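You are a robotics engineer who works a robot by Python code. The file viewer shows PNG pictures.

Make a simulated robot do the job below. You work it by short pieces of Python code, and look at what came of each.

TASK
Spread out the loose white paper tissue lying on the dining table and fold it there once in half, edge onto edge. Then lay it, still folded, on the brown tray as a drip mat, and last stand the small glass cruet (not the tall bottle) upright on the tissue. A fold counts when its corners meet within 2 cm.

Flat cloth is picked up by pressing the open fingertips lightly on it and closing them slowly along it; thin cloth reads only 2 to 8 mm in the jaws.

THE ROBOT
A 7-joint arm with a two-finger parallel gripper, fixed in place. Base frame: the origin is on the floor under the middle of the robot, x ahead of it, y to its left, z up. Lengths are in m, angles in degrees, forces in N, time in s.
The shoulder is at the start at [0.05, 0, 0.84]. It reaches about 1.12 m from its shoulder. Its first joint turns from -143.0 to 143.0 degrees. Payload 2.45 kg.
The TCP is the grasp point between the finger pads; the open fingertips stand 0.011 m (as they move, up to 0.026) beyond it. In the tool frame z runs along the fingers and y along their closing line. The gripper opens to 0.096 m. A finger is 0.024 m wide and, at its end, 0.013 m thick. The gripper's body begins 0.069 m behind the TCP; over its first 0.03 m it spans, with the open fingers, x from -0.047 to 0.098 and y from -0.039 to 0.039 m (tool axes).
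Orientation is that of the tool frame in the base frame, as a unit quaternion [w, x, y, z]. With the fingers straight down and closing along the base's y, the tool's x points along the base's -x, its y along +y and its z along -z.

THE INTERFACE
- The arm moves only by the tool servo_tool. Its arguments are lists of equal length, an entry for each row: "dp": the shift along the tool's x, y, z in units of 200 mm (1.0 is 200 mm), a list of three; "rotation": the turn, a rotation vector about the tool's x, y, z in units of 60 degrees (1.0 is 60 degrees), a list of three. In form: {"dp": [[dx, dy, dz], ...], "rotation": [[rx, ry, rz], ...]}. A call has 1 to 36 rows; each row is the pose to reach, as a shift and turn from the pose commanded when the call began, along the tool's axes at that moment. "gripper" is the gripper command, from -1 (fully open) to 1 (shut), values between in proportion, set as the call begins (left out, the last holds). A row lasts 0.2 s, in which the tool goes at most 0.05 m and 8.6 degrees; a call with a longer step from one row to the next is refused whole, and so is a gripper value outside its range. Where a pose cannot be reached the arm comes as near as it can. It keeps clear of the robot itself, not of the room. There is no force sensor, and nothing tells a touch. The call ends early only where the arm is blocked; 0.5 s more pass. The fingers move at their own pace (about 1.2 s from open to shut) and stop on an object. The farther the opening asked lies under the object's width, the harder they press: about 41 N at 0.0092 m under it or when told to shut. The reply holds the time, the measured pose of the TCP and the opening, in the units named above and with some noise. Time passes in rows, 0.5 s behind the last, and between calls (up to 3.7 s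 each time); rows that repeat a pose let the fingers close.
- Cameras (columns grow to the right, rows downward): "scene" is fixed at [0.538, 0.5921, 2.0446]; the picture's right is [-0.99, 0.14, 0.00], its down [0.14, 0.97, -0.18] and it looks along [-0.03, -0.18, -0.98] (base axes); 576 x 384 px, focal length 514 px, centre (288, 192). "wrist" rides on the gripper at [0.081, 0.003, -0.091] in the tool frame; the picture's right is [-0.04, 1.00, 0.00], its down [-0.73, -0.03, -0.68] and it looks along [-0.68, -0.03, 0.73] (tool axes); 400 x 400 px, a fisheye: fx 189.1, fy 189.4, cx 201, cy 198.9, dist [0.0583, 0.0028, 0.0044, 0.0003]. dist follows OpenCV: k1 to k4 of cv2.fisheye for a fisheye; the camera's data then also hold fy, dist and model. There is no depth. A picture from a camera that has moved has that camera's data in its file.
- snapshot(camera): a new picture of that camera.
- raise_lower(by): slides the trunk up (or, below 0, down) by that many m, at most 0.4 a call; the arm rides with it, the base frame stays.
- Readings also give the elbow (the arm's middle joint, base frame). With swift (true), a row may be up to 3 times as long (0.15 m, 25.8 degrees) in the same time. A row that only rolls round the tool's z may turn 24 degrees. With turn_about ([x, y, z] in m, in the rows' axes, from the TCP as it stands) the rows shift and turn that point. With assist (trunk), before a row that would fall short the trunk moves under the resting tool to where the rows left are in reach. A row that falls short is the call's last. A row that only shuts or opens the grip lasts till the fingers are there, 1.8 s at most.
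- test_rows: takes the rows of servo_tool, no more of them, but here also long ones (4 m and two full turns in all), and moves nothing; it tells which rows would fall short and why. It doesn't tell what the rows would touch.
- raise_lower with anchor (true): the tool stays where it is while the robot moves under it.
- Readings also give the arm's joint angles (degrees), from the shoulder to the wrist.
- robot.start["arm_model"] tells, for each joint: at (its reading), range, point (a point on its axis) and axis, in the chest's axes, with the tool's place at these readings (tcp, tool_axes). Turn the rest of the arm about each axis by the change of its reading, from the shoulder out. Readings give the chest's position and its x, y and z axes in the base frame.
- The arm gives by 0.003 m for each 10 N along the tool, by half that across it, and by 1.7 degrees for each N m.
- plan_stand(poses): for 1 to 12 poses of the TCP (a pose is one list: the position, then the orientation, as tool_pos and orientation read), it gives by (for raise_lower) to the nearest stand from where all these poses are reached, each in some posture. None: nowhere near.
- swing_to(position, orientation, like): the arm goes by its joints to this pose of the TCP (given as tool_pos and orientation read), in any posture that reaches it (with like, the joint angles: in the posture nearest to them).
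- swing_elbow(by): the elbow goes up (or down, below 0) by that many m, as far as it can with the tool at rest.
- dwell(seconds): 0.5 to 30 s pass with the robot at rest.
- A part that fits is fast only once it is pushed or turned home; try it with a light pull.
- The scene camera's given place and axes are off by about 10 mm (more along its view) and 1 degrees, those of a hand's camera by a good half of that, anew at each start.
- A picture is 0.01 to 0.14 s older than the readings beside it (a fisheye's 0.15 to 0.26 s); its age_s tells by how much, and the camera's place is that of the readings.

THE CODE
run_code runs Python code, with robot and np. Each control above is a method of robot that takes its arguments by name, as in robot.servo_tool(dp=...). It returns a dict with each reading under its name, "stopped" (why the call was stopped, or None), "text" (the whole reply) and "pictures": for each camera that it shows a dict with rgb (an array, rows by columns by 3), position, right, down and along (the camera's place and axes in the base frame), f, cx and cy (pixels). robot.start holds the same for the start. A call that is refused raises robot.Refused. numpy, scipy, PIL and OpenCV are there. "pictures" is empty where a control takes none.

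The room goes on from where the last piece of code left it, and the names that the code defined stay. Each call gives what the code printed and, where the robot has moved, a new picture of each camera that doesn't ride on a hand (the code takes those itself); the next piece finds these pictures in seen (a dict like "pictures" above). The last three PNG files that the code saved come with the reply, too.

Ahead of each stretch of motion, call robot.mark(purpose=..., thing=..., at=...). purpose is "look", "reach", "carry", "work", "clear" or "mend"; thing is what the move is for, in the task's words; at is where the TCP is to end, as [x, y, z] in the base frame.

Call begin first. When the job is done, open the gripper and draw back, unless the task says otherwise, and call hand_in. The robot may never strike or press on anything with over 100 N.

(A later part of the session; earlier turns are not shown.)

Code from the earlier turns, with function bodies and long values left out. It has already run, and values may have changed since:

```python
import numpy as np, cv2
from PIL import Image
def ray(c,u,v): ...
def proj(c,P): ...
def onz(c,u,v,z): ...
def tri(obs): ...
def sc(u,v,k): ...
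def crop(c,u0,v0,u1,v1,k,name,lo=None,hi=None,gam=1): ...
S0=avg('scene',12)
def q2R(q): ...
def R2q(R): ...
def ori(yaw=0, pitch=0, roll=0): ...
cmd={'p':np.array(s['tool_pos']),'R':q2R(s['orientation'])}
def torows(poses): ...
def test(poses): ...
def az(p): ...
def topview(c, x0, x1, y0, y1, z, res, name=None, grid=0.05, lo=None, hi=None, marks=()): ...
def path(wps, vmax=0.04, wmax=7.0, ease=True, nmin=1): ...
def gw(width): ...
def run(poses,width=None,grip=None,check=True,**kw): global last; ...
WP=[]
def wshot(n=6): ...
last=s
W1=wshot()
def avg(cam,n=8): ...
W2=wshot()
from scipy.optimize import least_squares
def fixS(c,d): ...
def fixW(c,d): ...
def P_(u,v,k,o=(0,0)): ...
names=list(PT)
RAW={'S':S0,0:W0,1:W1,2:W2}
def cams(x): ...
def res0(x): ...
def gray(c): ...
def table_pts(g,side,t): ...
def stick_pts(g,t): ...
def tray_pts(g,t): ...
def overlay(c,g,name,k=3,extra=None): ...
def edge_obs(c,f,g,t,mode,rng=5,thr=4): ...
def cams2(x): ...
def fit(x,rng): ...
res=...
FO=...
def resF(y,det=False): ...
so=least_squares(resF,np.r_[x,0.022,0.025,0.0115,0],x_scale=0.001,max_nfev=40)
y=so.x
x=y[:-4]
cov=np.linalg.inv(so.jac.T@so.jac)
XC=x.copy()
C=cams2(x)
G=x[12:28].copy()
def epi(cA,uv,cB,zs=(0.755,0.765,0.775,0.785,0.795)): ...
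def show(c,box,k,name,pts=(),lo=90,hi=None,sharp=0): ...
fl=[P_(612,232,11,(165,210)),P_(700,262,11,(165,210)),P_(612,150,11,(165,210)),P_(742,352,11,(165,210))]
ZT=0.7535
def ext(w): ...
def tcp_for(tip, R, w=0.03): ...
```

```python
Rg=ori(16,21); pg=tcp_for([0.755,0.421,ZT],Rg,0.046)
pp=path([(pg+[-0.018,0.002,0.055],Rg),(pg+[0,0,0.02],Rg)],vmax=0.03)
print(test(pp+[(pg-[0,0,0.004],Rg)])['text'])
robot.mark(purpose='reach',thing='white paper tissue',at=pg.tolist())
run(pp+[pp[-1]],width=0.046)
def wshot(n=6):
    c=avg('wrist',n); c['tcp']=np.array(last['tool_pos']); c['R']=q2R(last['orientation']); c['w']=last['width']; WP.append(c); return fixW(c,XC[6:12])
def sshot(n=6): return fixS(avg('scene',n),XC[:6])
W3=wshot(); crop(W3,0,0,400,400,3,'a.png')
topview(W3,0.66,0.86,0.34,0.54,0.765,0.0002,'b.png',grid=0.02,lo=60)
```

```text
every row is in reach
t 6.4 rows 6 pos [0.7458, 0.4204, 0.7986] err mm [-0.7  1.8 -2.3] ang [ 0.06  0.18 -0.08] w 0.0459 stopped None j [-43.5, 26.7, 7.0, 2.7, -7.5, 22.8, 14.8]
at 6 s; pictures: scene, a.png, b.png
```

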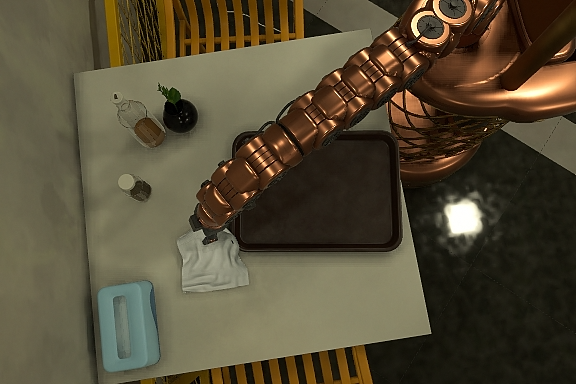

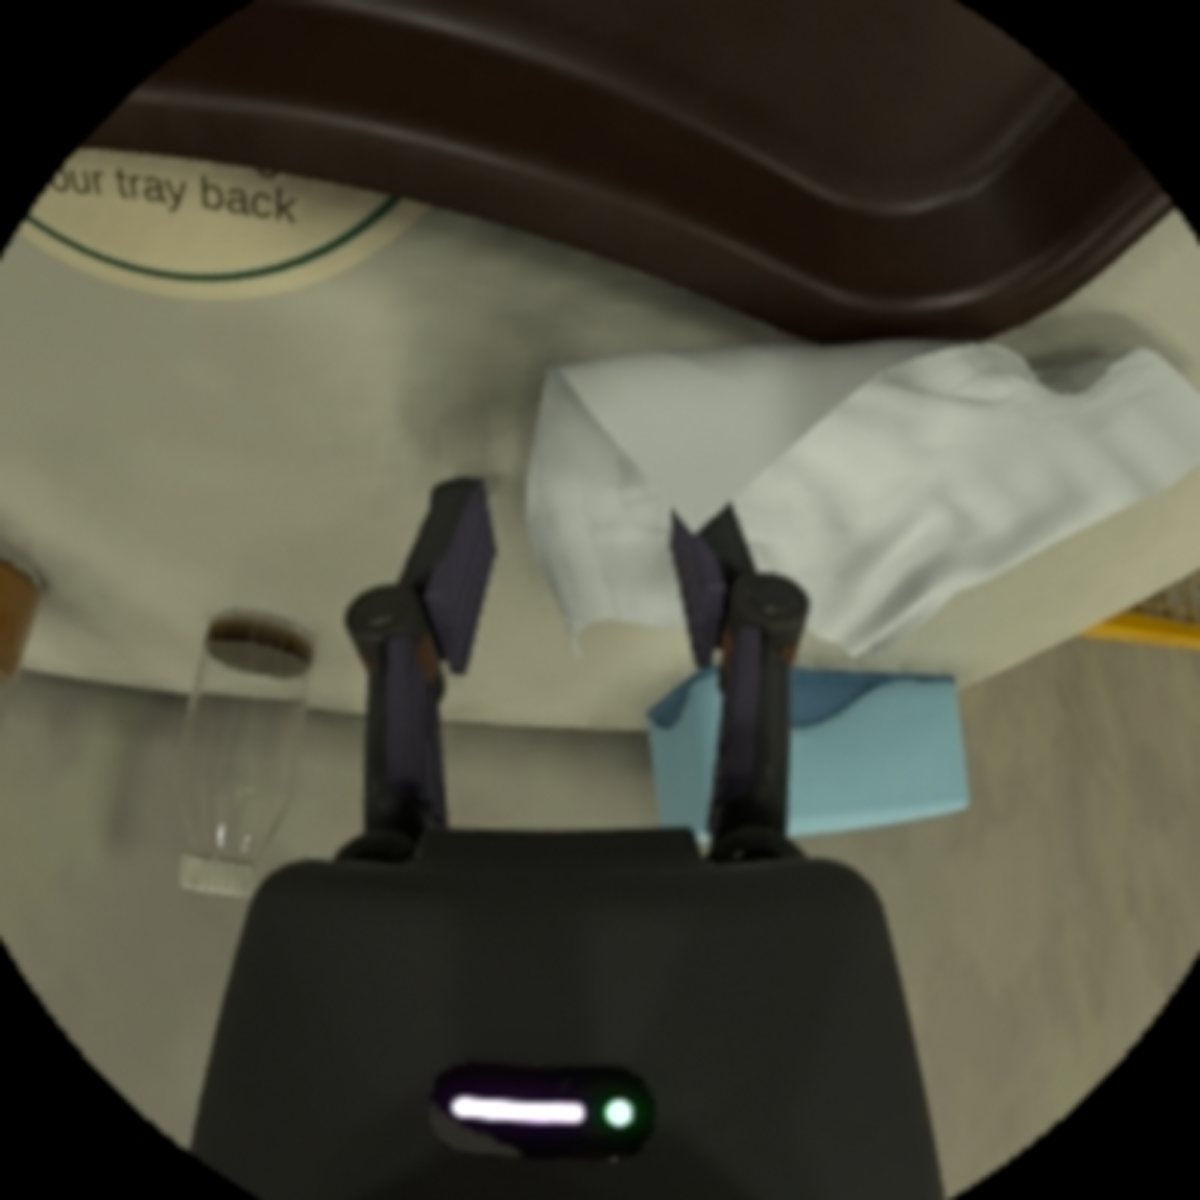

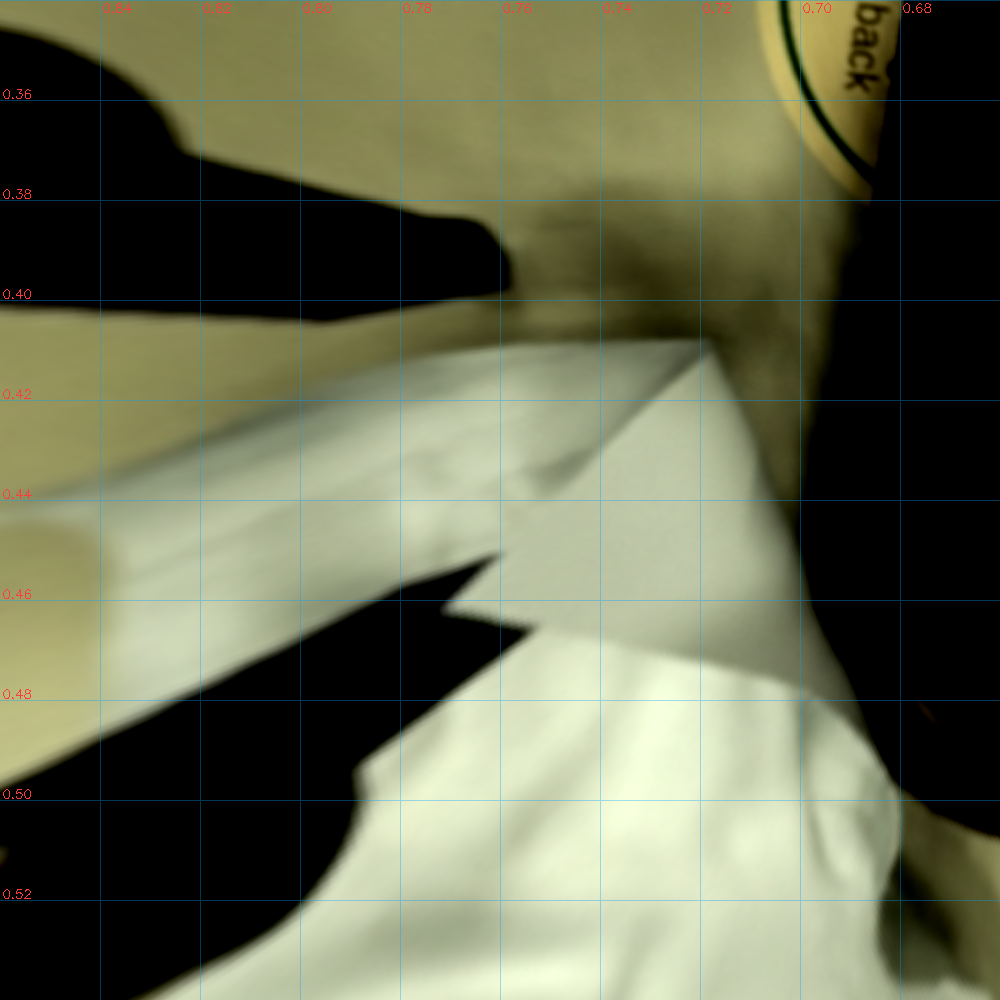

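```python
print('flap tip',tri([(C['S'],*fl[0]),(W3,*P_(695,535,3))]))
p=pg+[0.002,-0.002,0.0005]
run([(cmd['p']*0.55+p*0.45,Rg),(cmd['p']*0.18+p*0.82,Rg),(p,Rg),(p,Rg)])
W4=wshot(); crop(W4,0,0,400,400,3,'a.png')
def tipz(r=None):
    r=r or last; R=q2R(r['orientation']); w=r['width']
    cs=np.array([np.array(r['tool_pos'])+R.apply([sx*.012,sy*(w/2),ext(w)]) for sy in(-1,1) for sx in(-1,1)])
    return cs.round(4)
print(tipz())
```

```text
flap tip (array([0.70847388, 0.43349819, 0.80888768]), [0.0017, 0.0017])
t 7.3 rows 4 pos [0.7473, 0.4182, 0.7874] err mm [-1.2  1.6  6. ] ang [0.6  0.12 0.26] w 0.0464 stopped None j [-43.3, 26.8, 7.1, 3.2, -7.0, 21.9, 14.5]
[[0.773  0.4017 0.7684]
 [0.7515 0.3956 0.7598]
 [0.76   0.4463 0.7689]
 [0.7385 0.4401 0.7603]]
at 8 s; pictures: scene, a.png
```

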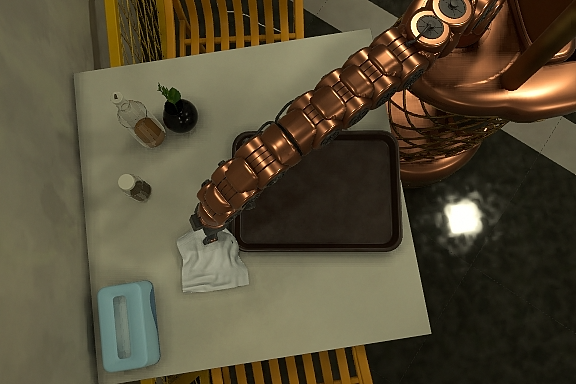

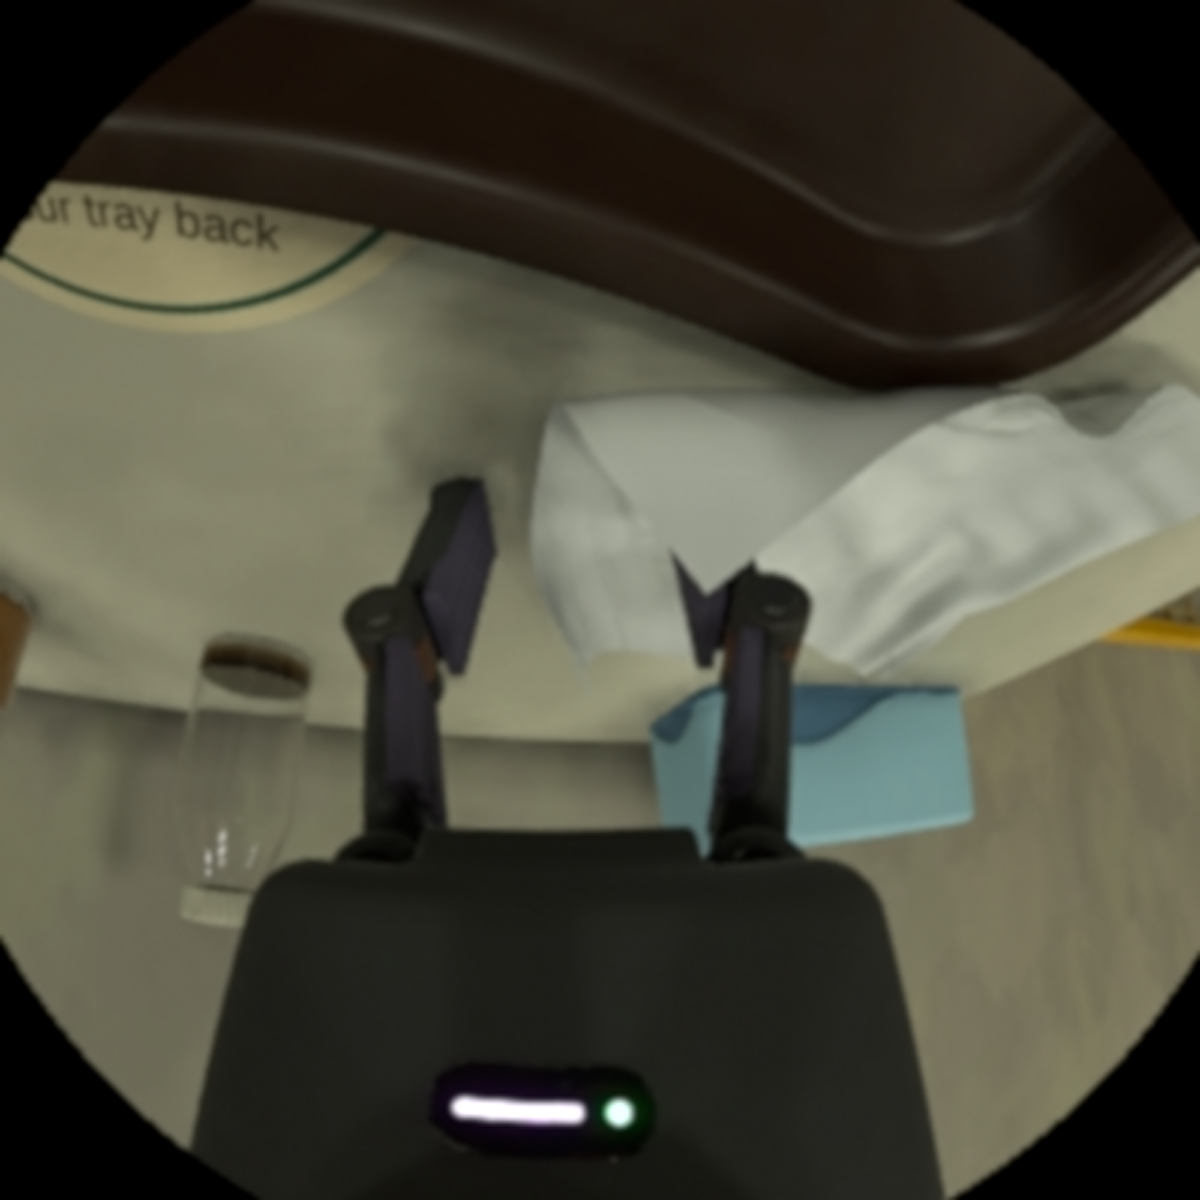

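```python
S1=sshot()
a=topview(C['S'],0.62,0.86,0.37,0.61,0.768,0.0004,None,grid=0.02,lo=60,hi=190)
b=topview(S1,0.62,0.86,0.37,0.61,0.768,0.0004,None,grid=0.02,lo=60,hi=190)
Image.fromarray(np.hstack([a,b])).save('a.png')
# table height from the sticker ring in the two close pictures
for c in (C[2],W3,W4):
    o=edge_obs(c,stick_pts,G,np.linspace(-1.3,1.0,24),'line',rng=5,thr=2)
    for z in (0.750,0.753,0.756,0.759):
        P=np.array([onz(c,*a[1],z) for a in o]); rr=np.hypot(P[:,0]-G[6],P[:,1]-G[7])
        print(len(o),z,np.median(rr).round(4),np.std(rr).round(4),end=' | ')
    print()
print(G[6:9])
```

```text
22 0.75 0.0579 0.0009 | 22 0.753 0.0557 0.0005 | 22 0.756 0.0535 0.0001 | 22 0.759 0.0513 0.0006 | 
15 0.75 0.0577 0.0014 | 15 0.753 0.056 0.0006 | 15 0.756 0.0544 0.0003 | 15 0.759 0.0526 0.0011 | 
15 0.75 0.0587 0.0017 | 15 0.753 0.0566 0.0009 | 15 0.756 0.0547 0.0003 | 15 0.759 0.0529 0.001 | 
[0.65541832 0.33056048 0.05380345]
at 8 s; pictures: a.png
```

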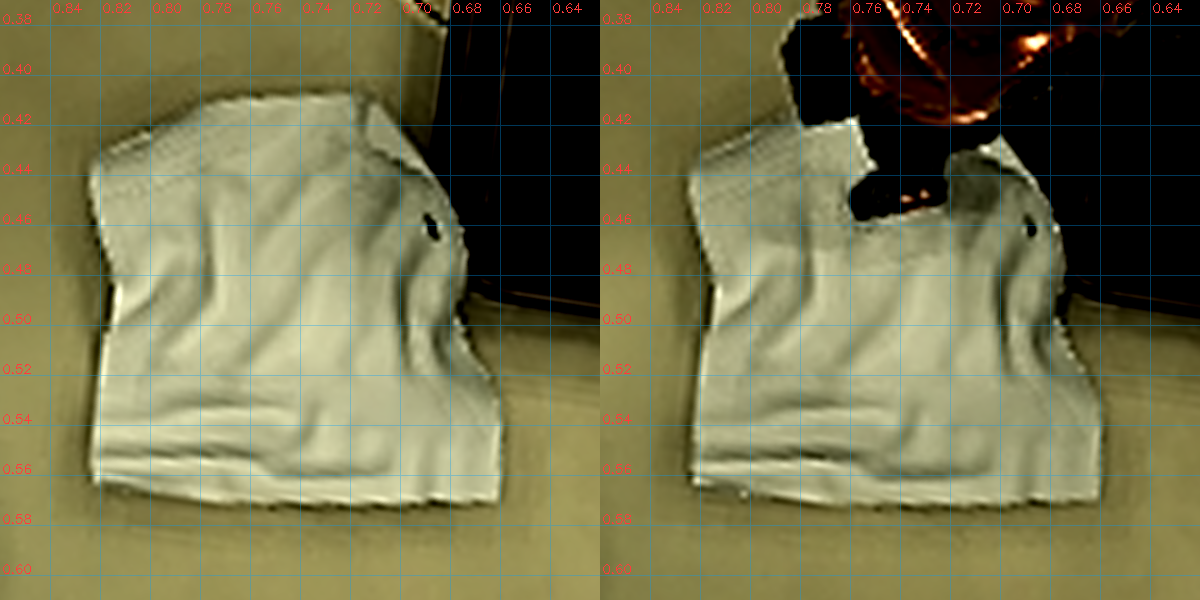

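```python
ZT=0.7555
robot.mark(purpose='reach',thing='white paper tissue',at=(cmd['p']+[0,0,0.0045]).tolist())
p=cmd['p']+[0,0,0.0045]
ims=[]
for wd in (0.036,0.024,0.012):
    run([(p,Rg)],width=wd); c=wshot(3); ims.append(show(c,(90,90,330,250),3,None,lo=0,hi=200))
run([(p,Rg)],grip=1); W5=wshot(); ims.append(show(W5,(90,90,330,250),3,None,lo=0,hi=200))
Image.fromarray(np.vstack([np.hstack(ims[:2]),np.hstack(ims[2:])])).save('a.png')
S1=sshot(); topview(S1,0.62,0.86,0.35,0.61,0.768,0.0003,'b.png',grid=0.02,lo=30,hi=190)
```

```text
t 8.8 rows 1 pos [0.7483, 0.418, 0.7884] err mm [-0.2  1.4  2.5] ang [0.7  0.38 0.16] w 0.0361 stopped None j [-43.1, 26.8, 7.1, 3.1, -6.8, 22.1, 14.3]
t 9.6 rows 1 pos [0.7478, 0.4177, 0.7902] err mm [-0.7  1.1  4.3] ang [ 0.56 -0.23  0.12] w 0.0225 stopped None j [-43.2, 26.7, 7.1, 3.4, -7.2, 21.8, 14.5]
t 15.0 rows 1 pos [0.7478, 0.4177, 0.7899] err mm [-0.7  1.1  4. ] ang [ 0.17 -0.14 -0.42] w 0.0095 stopped None j [-43.4, 26.8, 7.1, 3.1, -7.5, 22.1, 15.1]
t 20.2 rows 1 pos [0.7485, 0.4179, 0.7872] err mm [0.  1.3 1.3] ang [ 0.06 -0.16 -0.45] w 0.0021 stopped None j [-43.4, 26.8, 7.1, 3.2, -7.6, 22.0, 15.1]
at 20 s; pictures: scene, a.png, b.png
```

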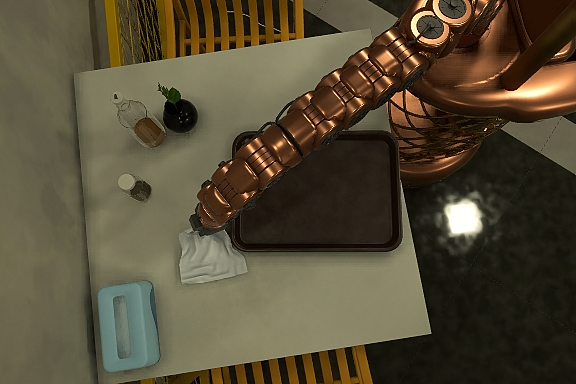

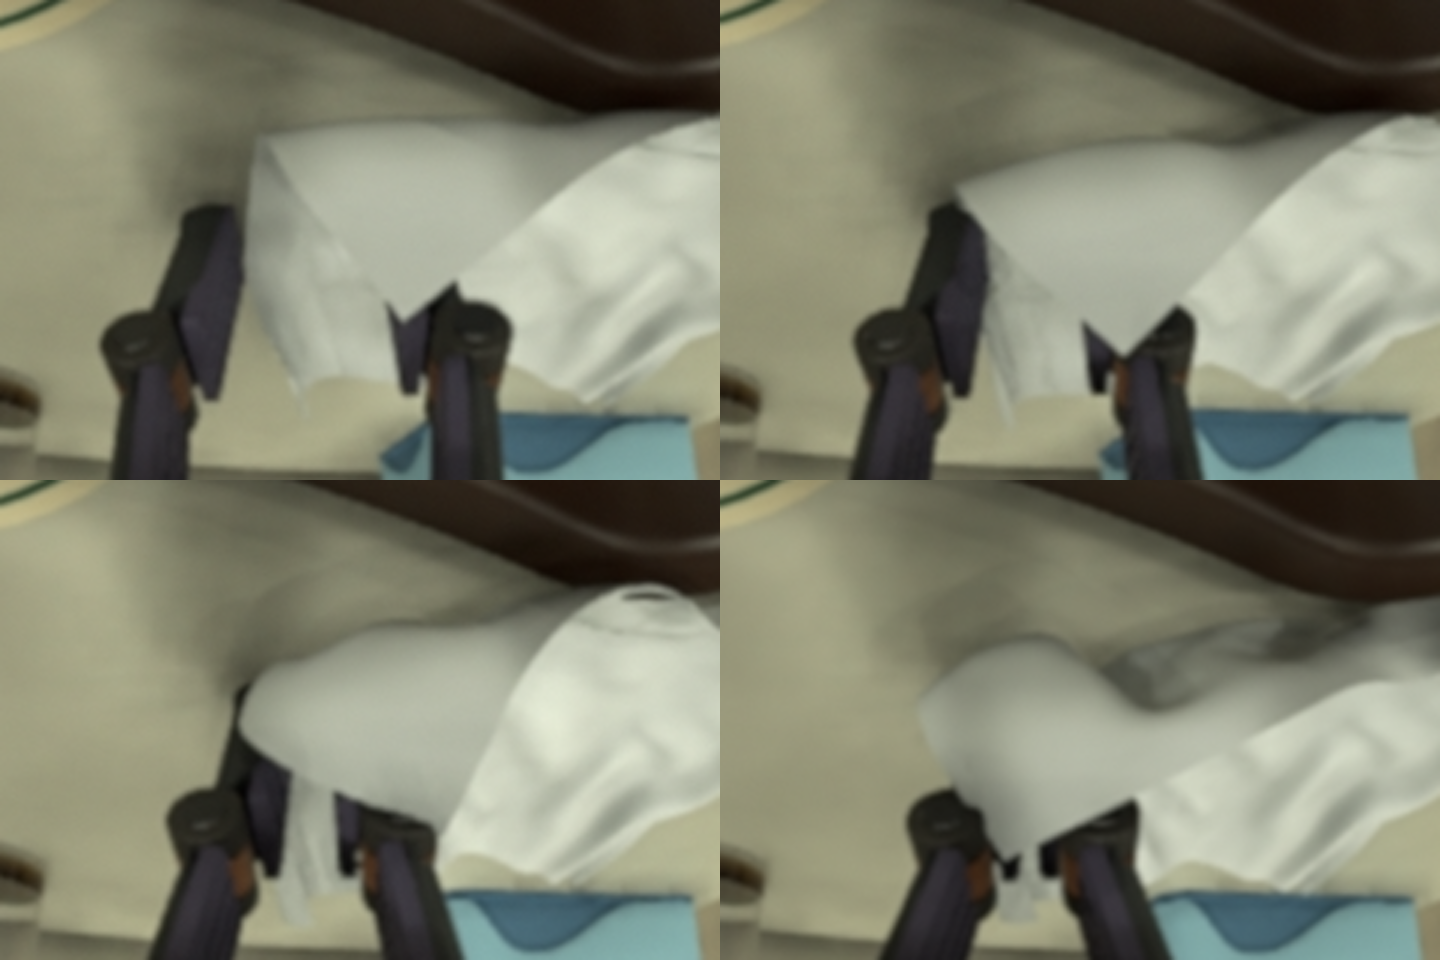

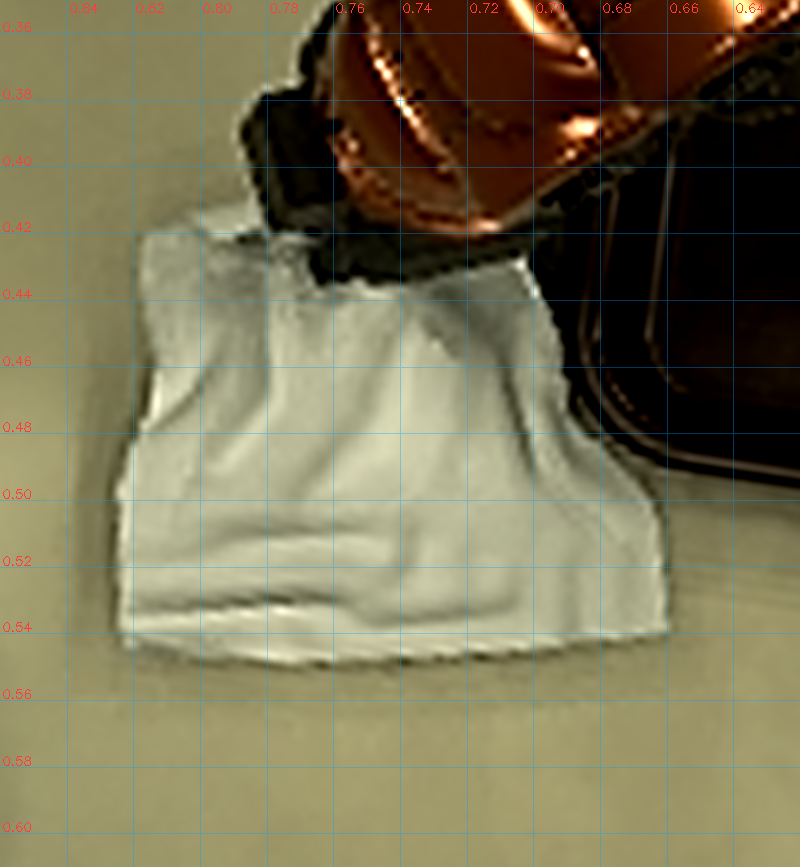

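```python
robot.mark(purpose='carry',thing='white paper tissue',at=[0.5,0.05,0.79])
pp=path([(cmd['p']+[0,0.0,0.04],Rg),((0.70,0.385,0.92),ori(25,14)),((0.62,0.29,0.96),ori(40,5))],vmax=0.03)
print(test(pp)['text'])
run(pp)
W6=wshot(); crop(W6,0,0,400,400,2.5,'a.png')
S1=sshot(); crop(S1,170,100,330,260,6,'b.png')
```

```text
every row is in reach
t 23.0 rows 12 pos [0.6202, 0.2897, 0.9589] err mm [ 0.2 -0.3 -1.1] ang [ 0.09 -0.21 -0.09] w 0.0021 stopped None j [-34.2, 14.9, 5.5, 12.0, -6.6, 27.2, -13.0]
at 24 s; pictures: scene, a.png, b.png
```

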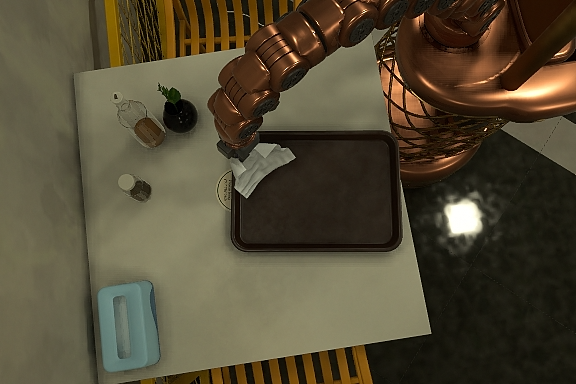

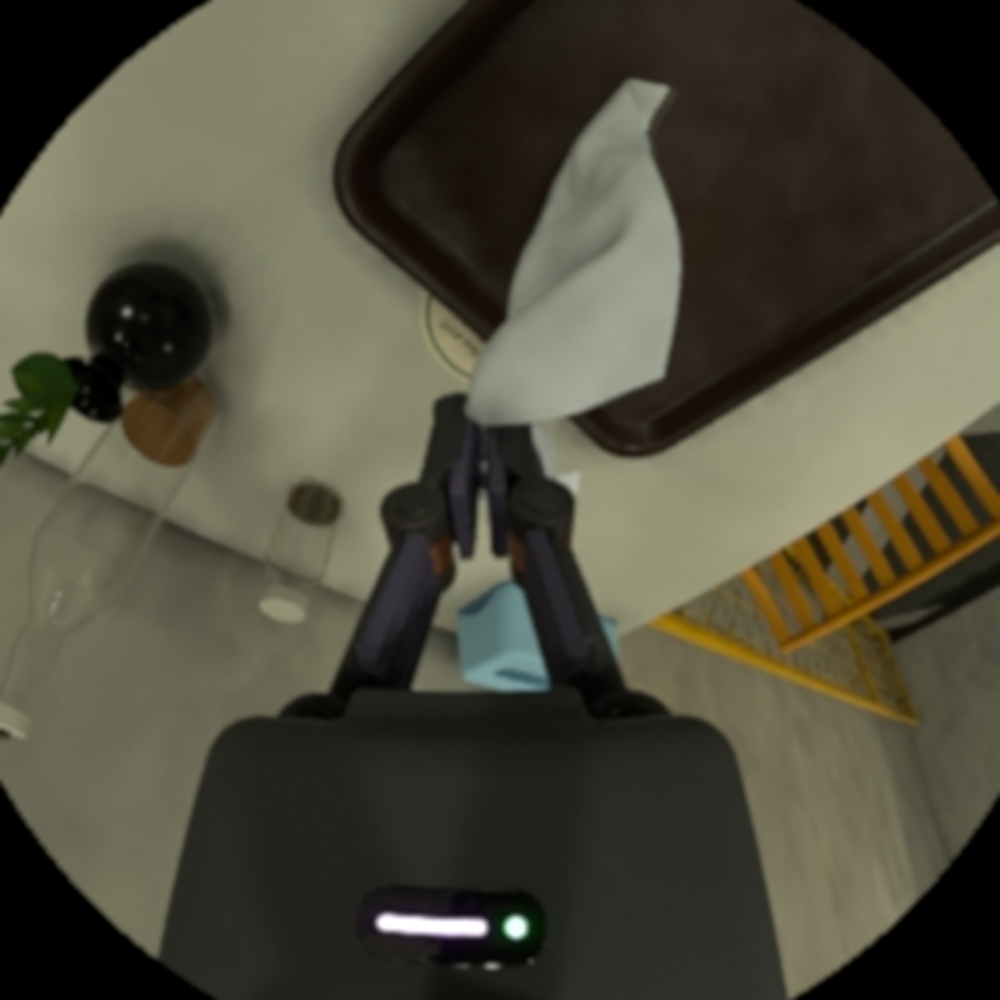

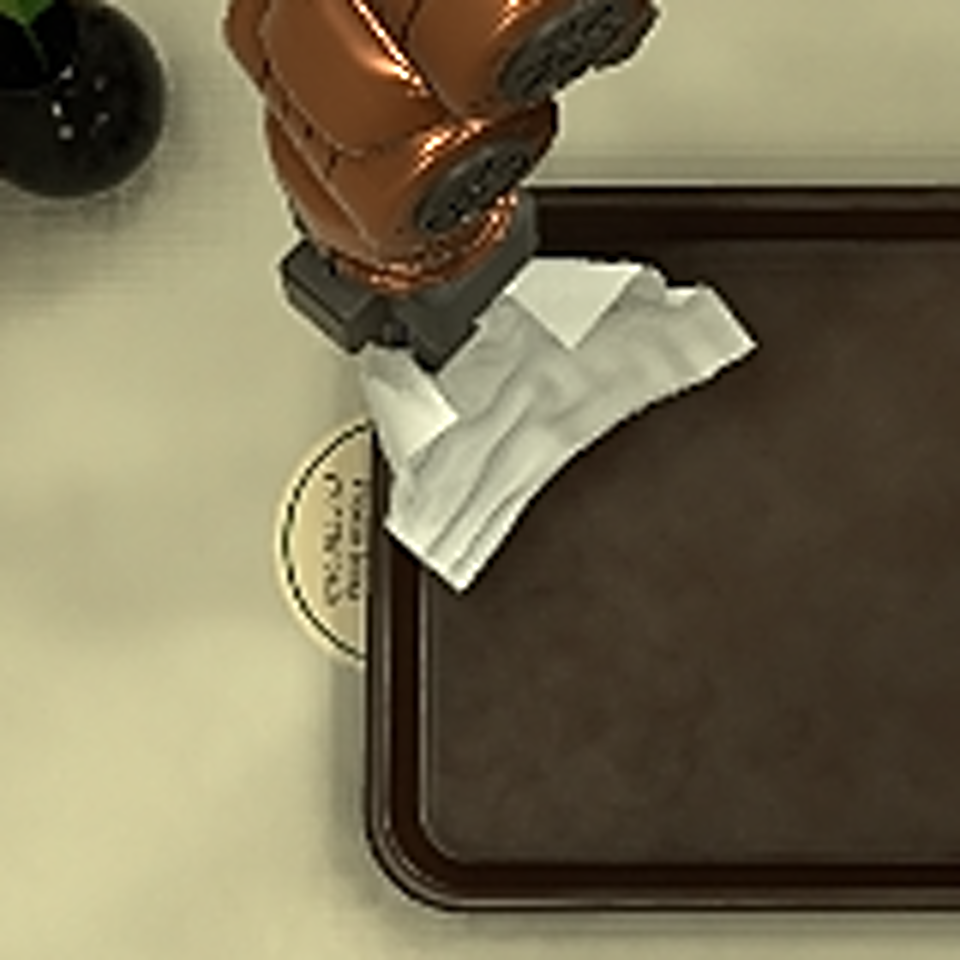

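```python
Rt=q2R(last['orientation']); pt=np.array(last['tool_pos'])
for n,a,b in (('A',(757,345),(672,90)),('D',(577,349),(665,376)),('B',(460,592),(579,474)),('A2',(708,288),(632,79))):
    P,e=tri([(S1,*P_(*a,6,(170,100))),(W6,*P_(*b,2.5))]); print(n,P.round(3),e,'tool',Rt.inv().apply(P-pt).round(3))
tr=tray_pts(G,np.linspace(4,7,13)); print(tr.round(3))
```

```text
A [0.502 0.291 0.837] [0.0017, 0.0017] tool [0.101 0.077 0.113]
D [0.571 0.31  0.951] [0.001, 0.001] tool [0.025 0.047 0.005]
B [0.64  0.374 0.885] [0.0122, 0.0122] tool [-0.062  0.052  0.08 ]
A2 [0.517 0.272 0.867] [0.0, 0.0] tool [0.099 0.052 0.083]
[[0.272 0.505 0.776]
 [0.264 0.451 0.776]
 [0.256 0.397 0.776]
 [0.248 0.343 0.776]
 [0.24  0.289 0.776]
 [0.24  0.271 0.776]
 [0.248 0.256 0.776]
 [0.261 0.244 0.776]
 [0.277 0.238 0.776]
 [0.359 0.225 0.776]
 [0.441 0.213 0.776]
 [0.523 0.2   0.776]
 [0.605 0.188 0.776]]
at 24 s; pictures: none, as the robot has not moved
```

```python
Rl=ori(100,0)
pp=path([((0.50,0.16,0.945),ori(75,0)),((0.445,0.078,0.90),Rl),((0.48,0.075,0.85),Rl),((0.535,0.075,0.803),Rl),((0.585,0.075,0.790),Rl)],vmax=0.03)
print(len(pp),test(pp)['text'])
robot.mark(purpose='carry',thing='white paper tissue',at=[0.585,0.075,0.79])
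run(pp)
W7=wshot(); crop(W7,0,0,400,400,2.5,'a.png')
S1=sshot(); topview(S1,0.38,0.70,-0.08,0.22,0.762,0.0003,'b.png',grid=0.02,lo=30,hi=210)
```

```text
20 every row is in reach
t 28.2 rows 20 pos [0.5862, 0.0748, 0.7889] err mm [ 1.2 -0.2 -1.1] ang [-0.16 -0.01 -0.18] w 0.0021 stopped None j [-25.0, 13.4, 18.3, 21.6, -35.0, 17.6, -77.6]
at 28 s; pictures: scene, a.png, b.png
```

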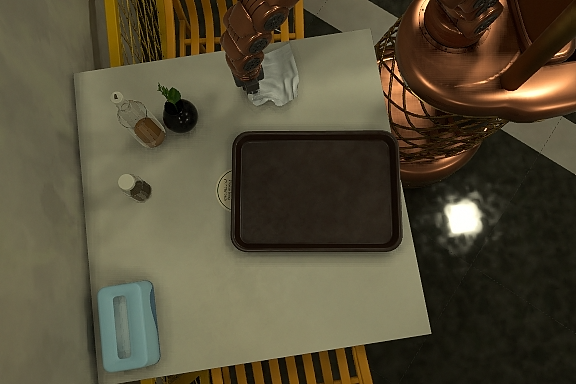

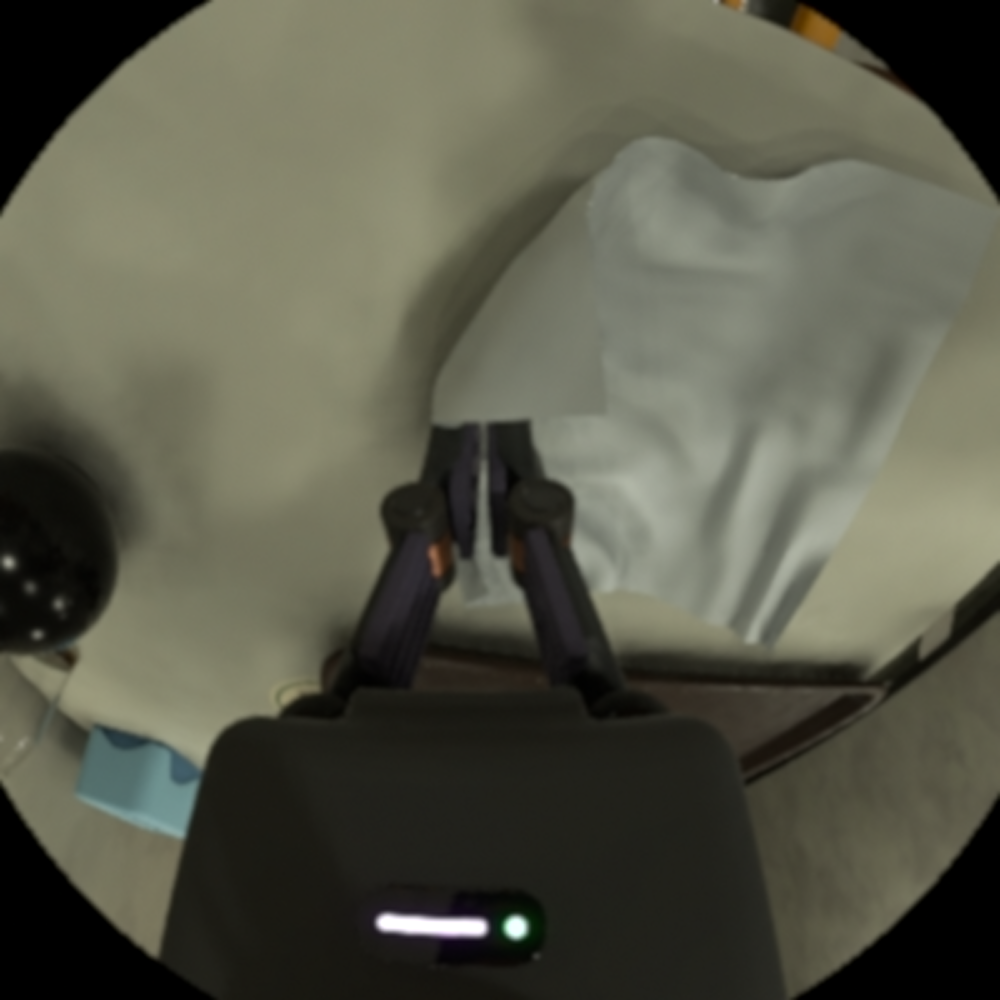

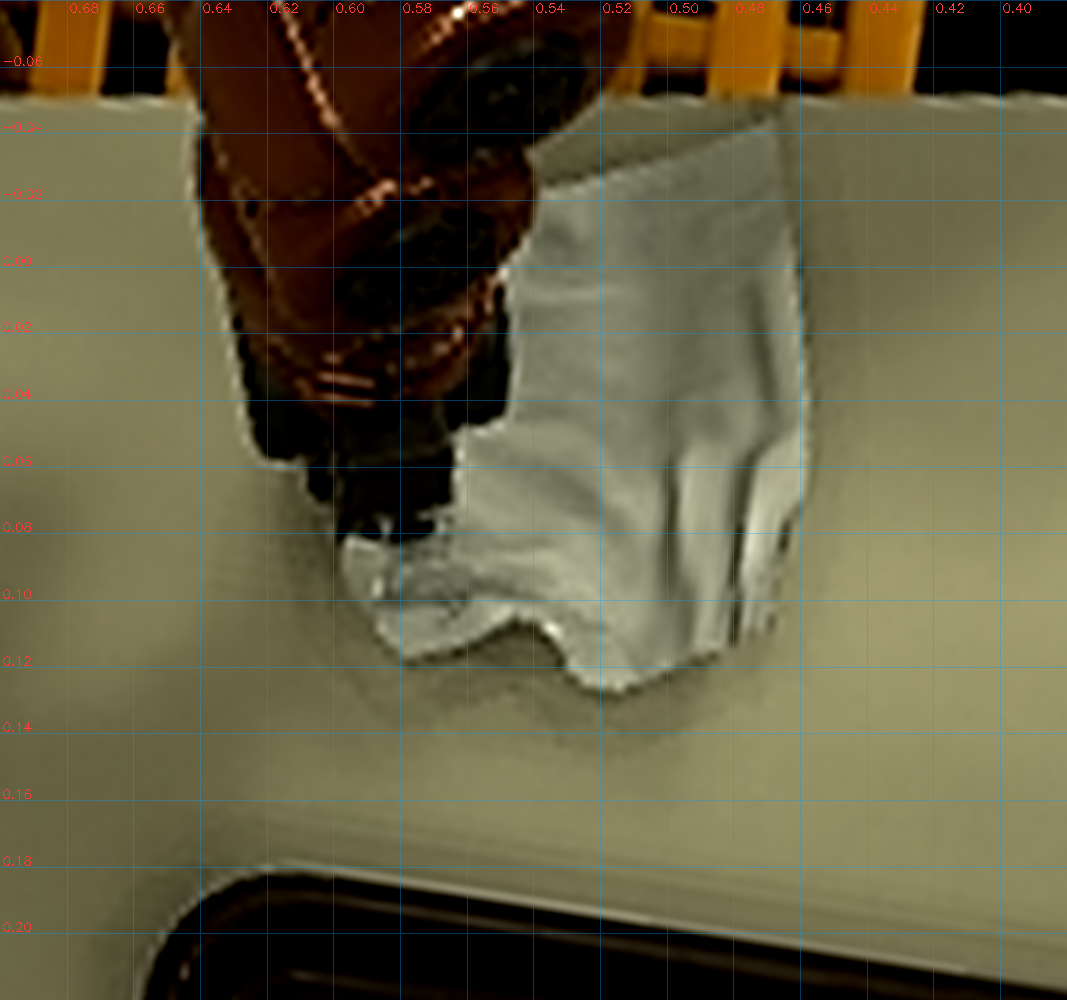

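```python
robot.mark(purpose='carry',thing='white paper tissue',at=[0.6,0.102,0.79])
run(path([((0.60,0.102,0.790),Rl)],vmax=0.015))
robot.mark(purpose='clear',thing='white paper tissue',at=[0.6,0.06,0.88])
p=cmd['p'].copy()
run([(p+[0,0,0.002],Rl),(p+[0,0,0.005],Rl)]+[(p+[0.002,-0.002,0.018],Rl),(p+[0.002,-0.012,0.045],Rl),(p+[0,-0.028,0.075],Rl),(p+[0,-0.04,0.095],Rl)],width=0.045)
W8=wshot(); crop(W8,0,0,400,400,2.5,'a.png')
S1=sshot(); topview(S1,0.42,0.70,-0.07,0.21,0.762,0.00028,'b.png',grid=0.02,lo=30,hi=190)
topview(W8,0.42,0.70,-0.07,0.21,0.762,0.00028,'c.png',grid=0.02,lo=30,hi=190)
```

```text
t 29.5 rows 3 pos [0.5995, 0.1006, 0.7884] err mm [-0.5 -1.4 -1.6] ang [-0.09  0.07 -0.18] w 0.0021 stopped None j [-29.0, 14.3, 18.3, 20.0, -32.1, 18.5, -78.0]
t 31.4 rows 6 pos [0.5996, 0.0633, 0.8827] err mm [-0.4  1.3 -2.3] ang [-0.07 -0.09 -0.18] w 0.0452 stopped None j [-27.1, 11.3, 18.4, 18.7, -32.4, 22.9, -82.5]
at 31 s; pictures: scene, a.png, b.png, c.png
```

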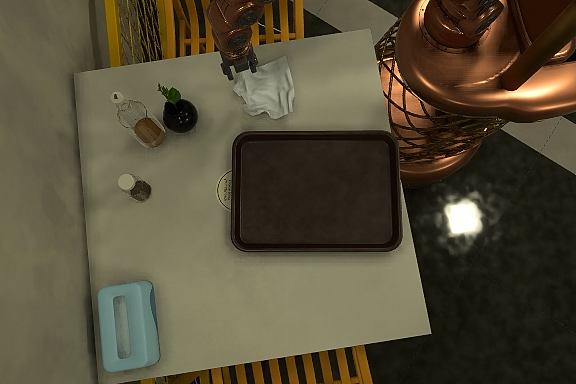

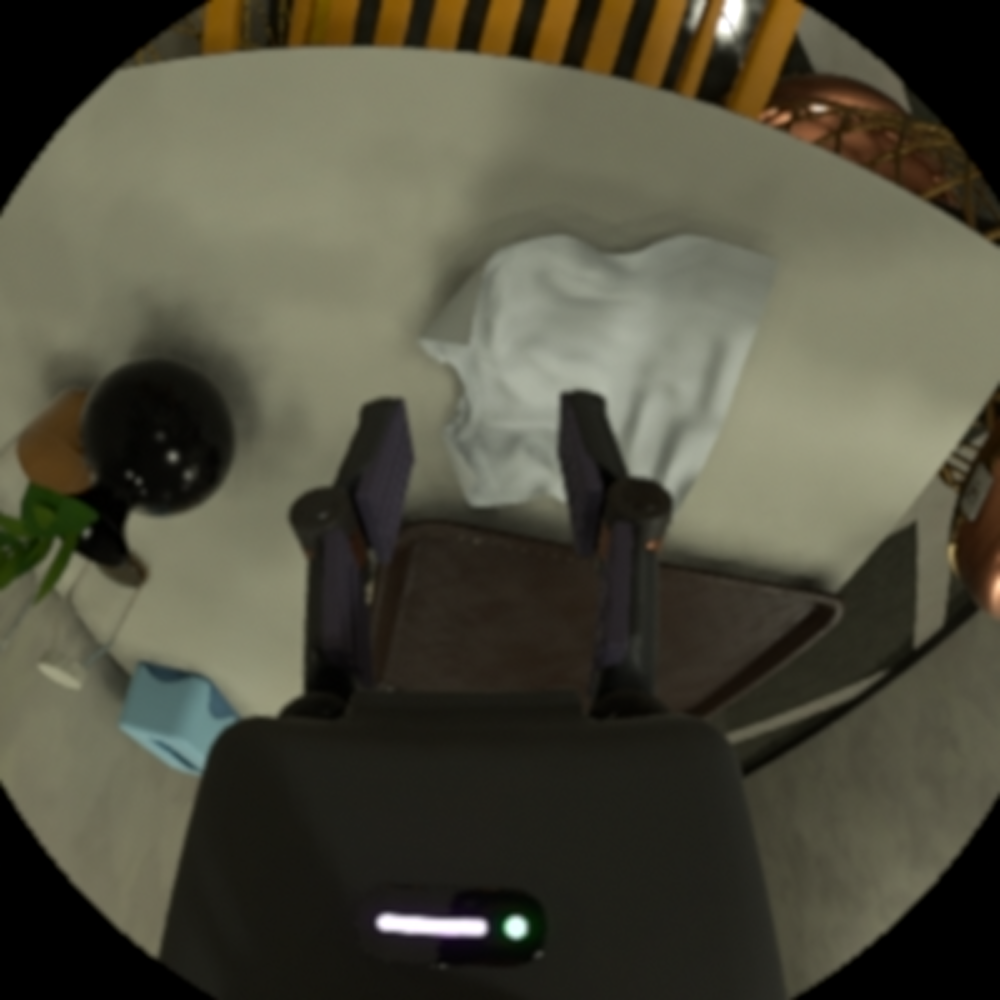

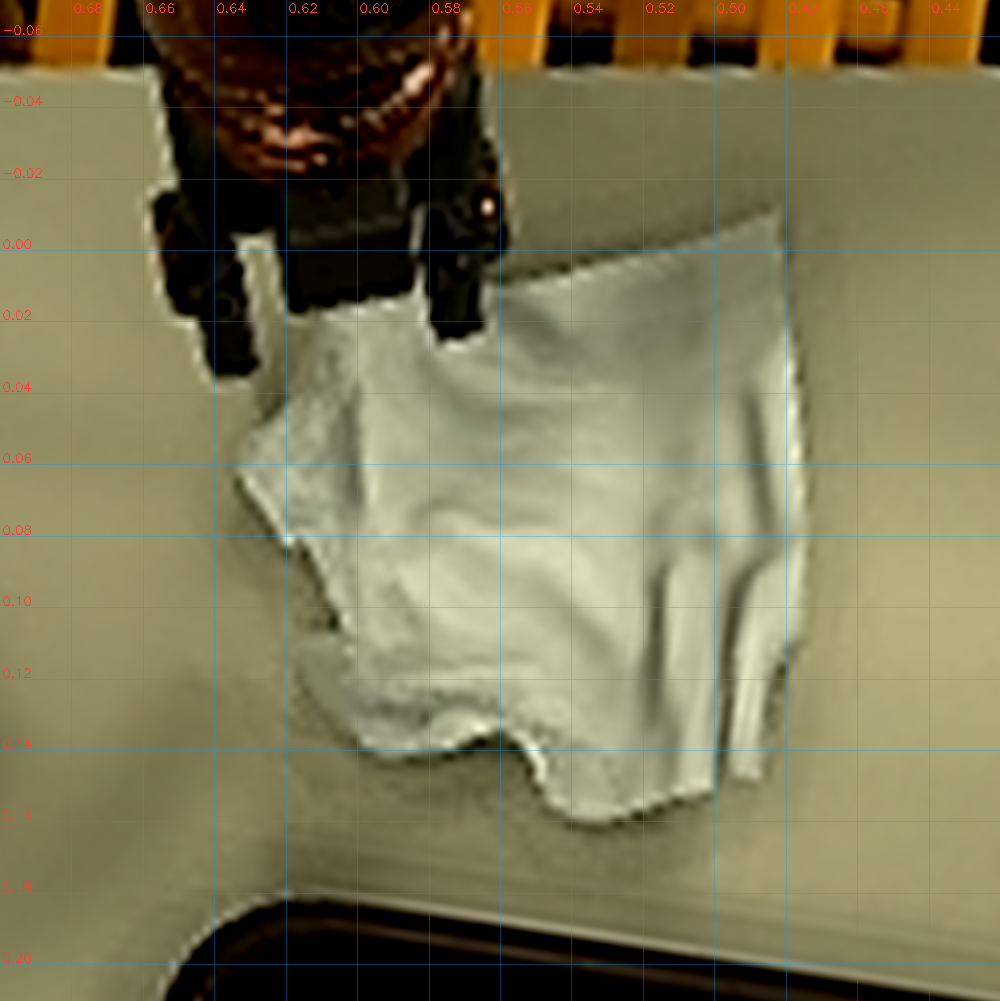

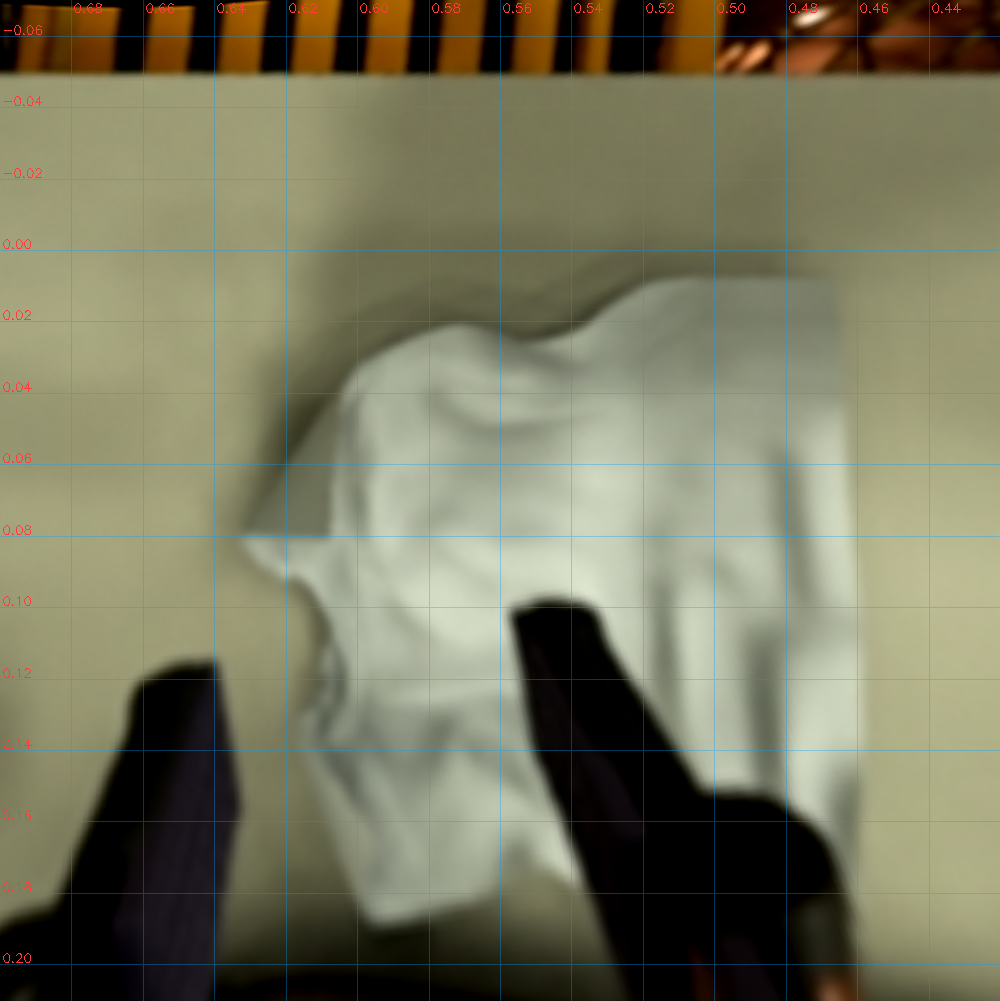

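```python
W8=wshot(20); S1=sshot(16)
show(W8,(155,85,320,215),7,'a.png',lo=50,sharp=1.2)
show(S1,(225,48,305,125),13,'b.png',lo=60)
```

```text
at 31 s; pictures: a.png, b.png
```

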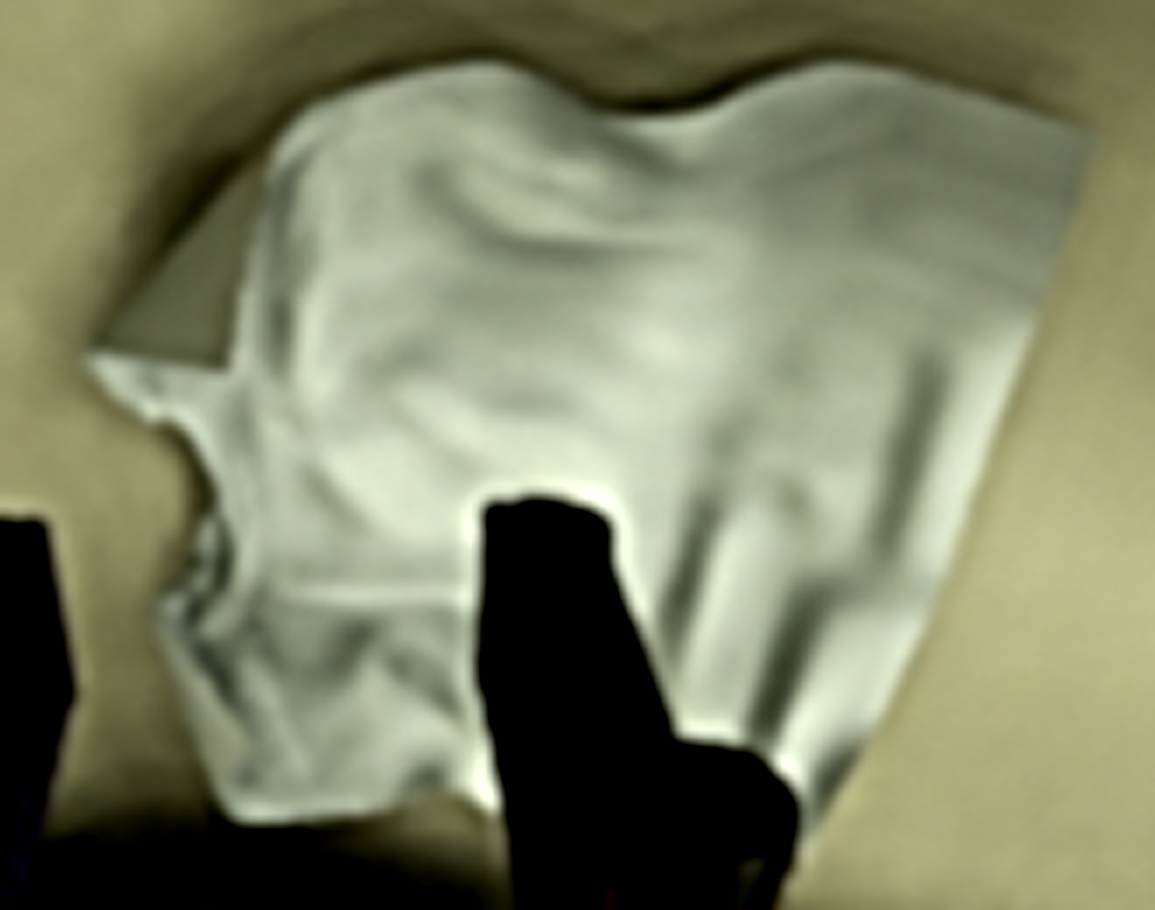

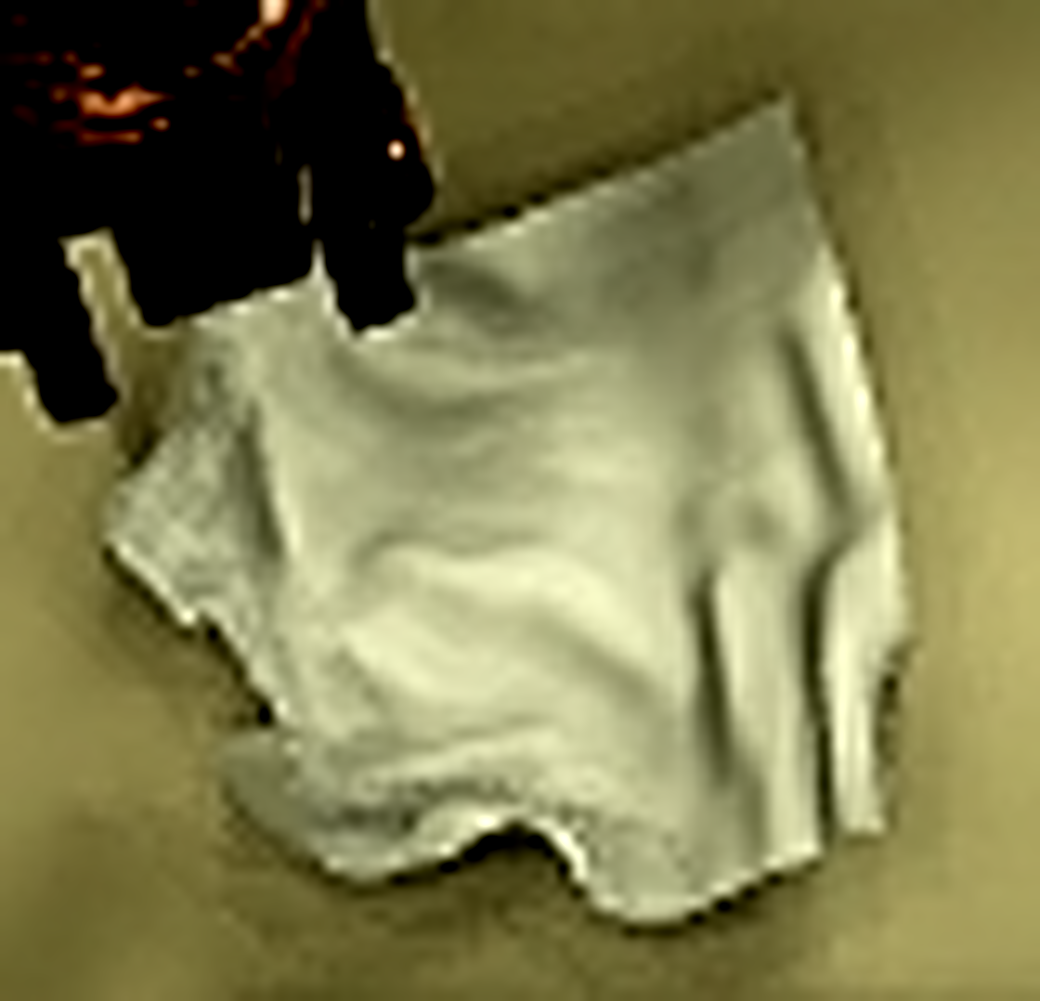

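```python
wp={'A':(1090,133),'D1':(85,355),'Dtip':(228,372),'C':(232,820),'K':(160,612),'A2':(835,62),'notchAD':(650,118),'E':(490,62),'notchBC':(445,795)}
zs=(0.76,0.77,0.78,0.79,0.80,0.81)
show(S1,(225,48,305,125),13,'b.png',[epi(W8,P_(*v,7,(155,85)),S1,zs) for v in wp.values()],lo=60)
for n,a in (('A',(785,97)),('D1',(105,535)),('C',(345,880)),('K',(225,760))):
    print(n,tri([(S1,*P_(*a,13,(225,48))),(W8,*P_(*wp[n],7,(155,85)))]))
```

```text
A (array([0.48523639, 0.00402121, 0.79128295]), [0.0012, 0.0012])
D1 (array([0.63109275, 0.0704739 , 0.7839506 ]), [0.0009, 0.0009])
C (array([0.59609014, 0.15420446, 0.7975426 ]), [0.002, 0.002])
K (array([0.61497167, 0.11996194, 0.78160084]), [0.0002, 0.0002])
at 31 s; pictures: b.png
```

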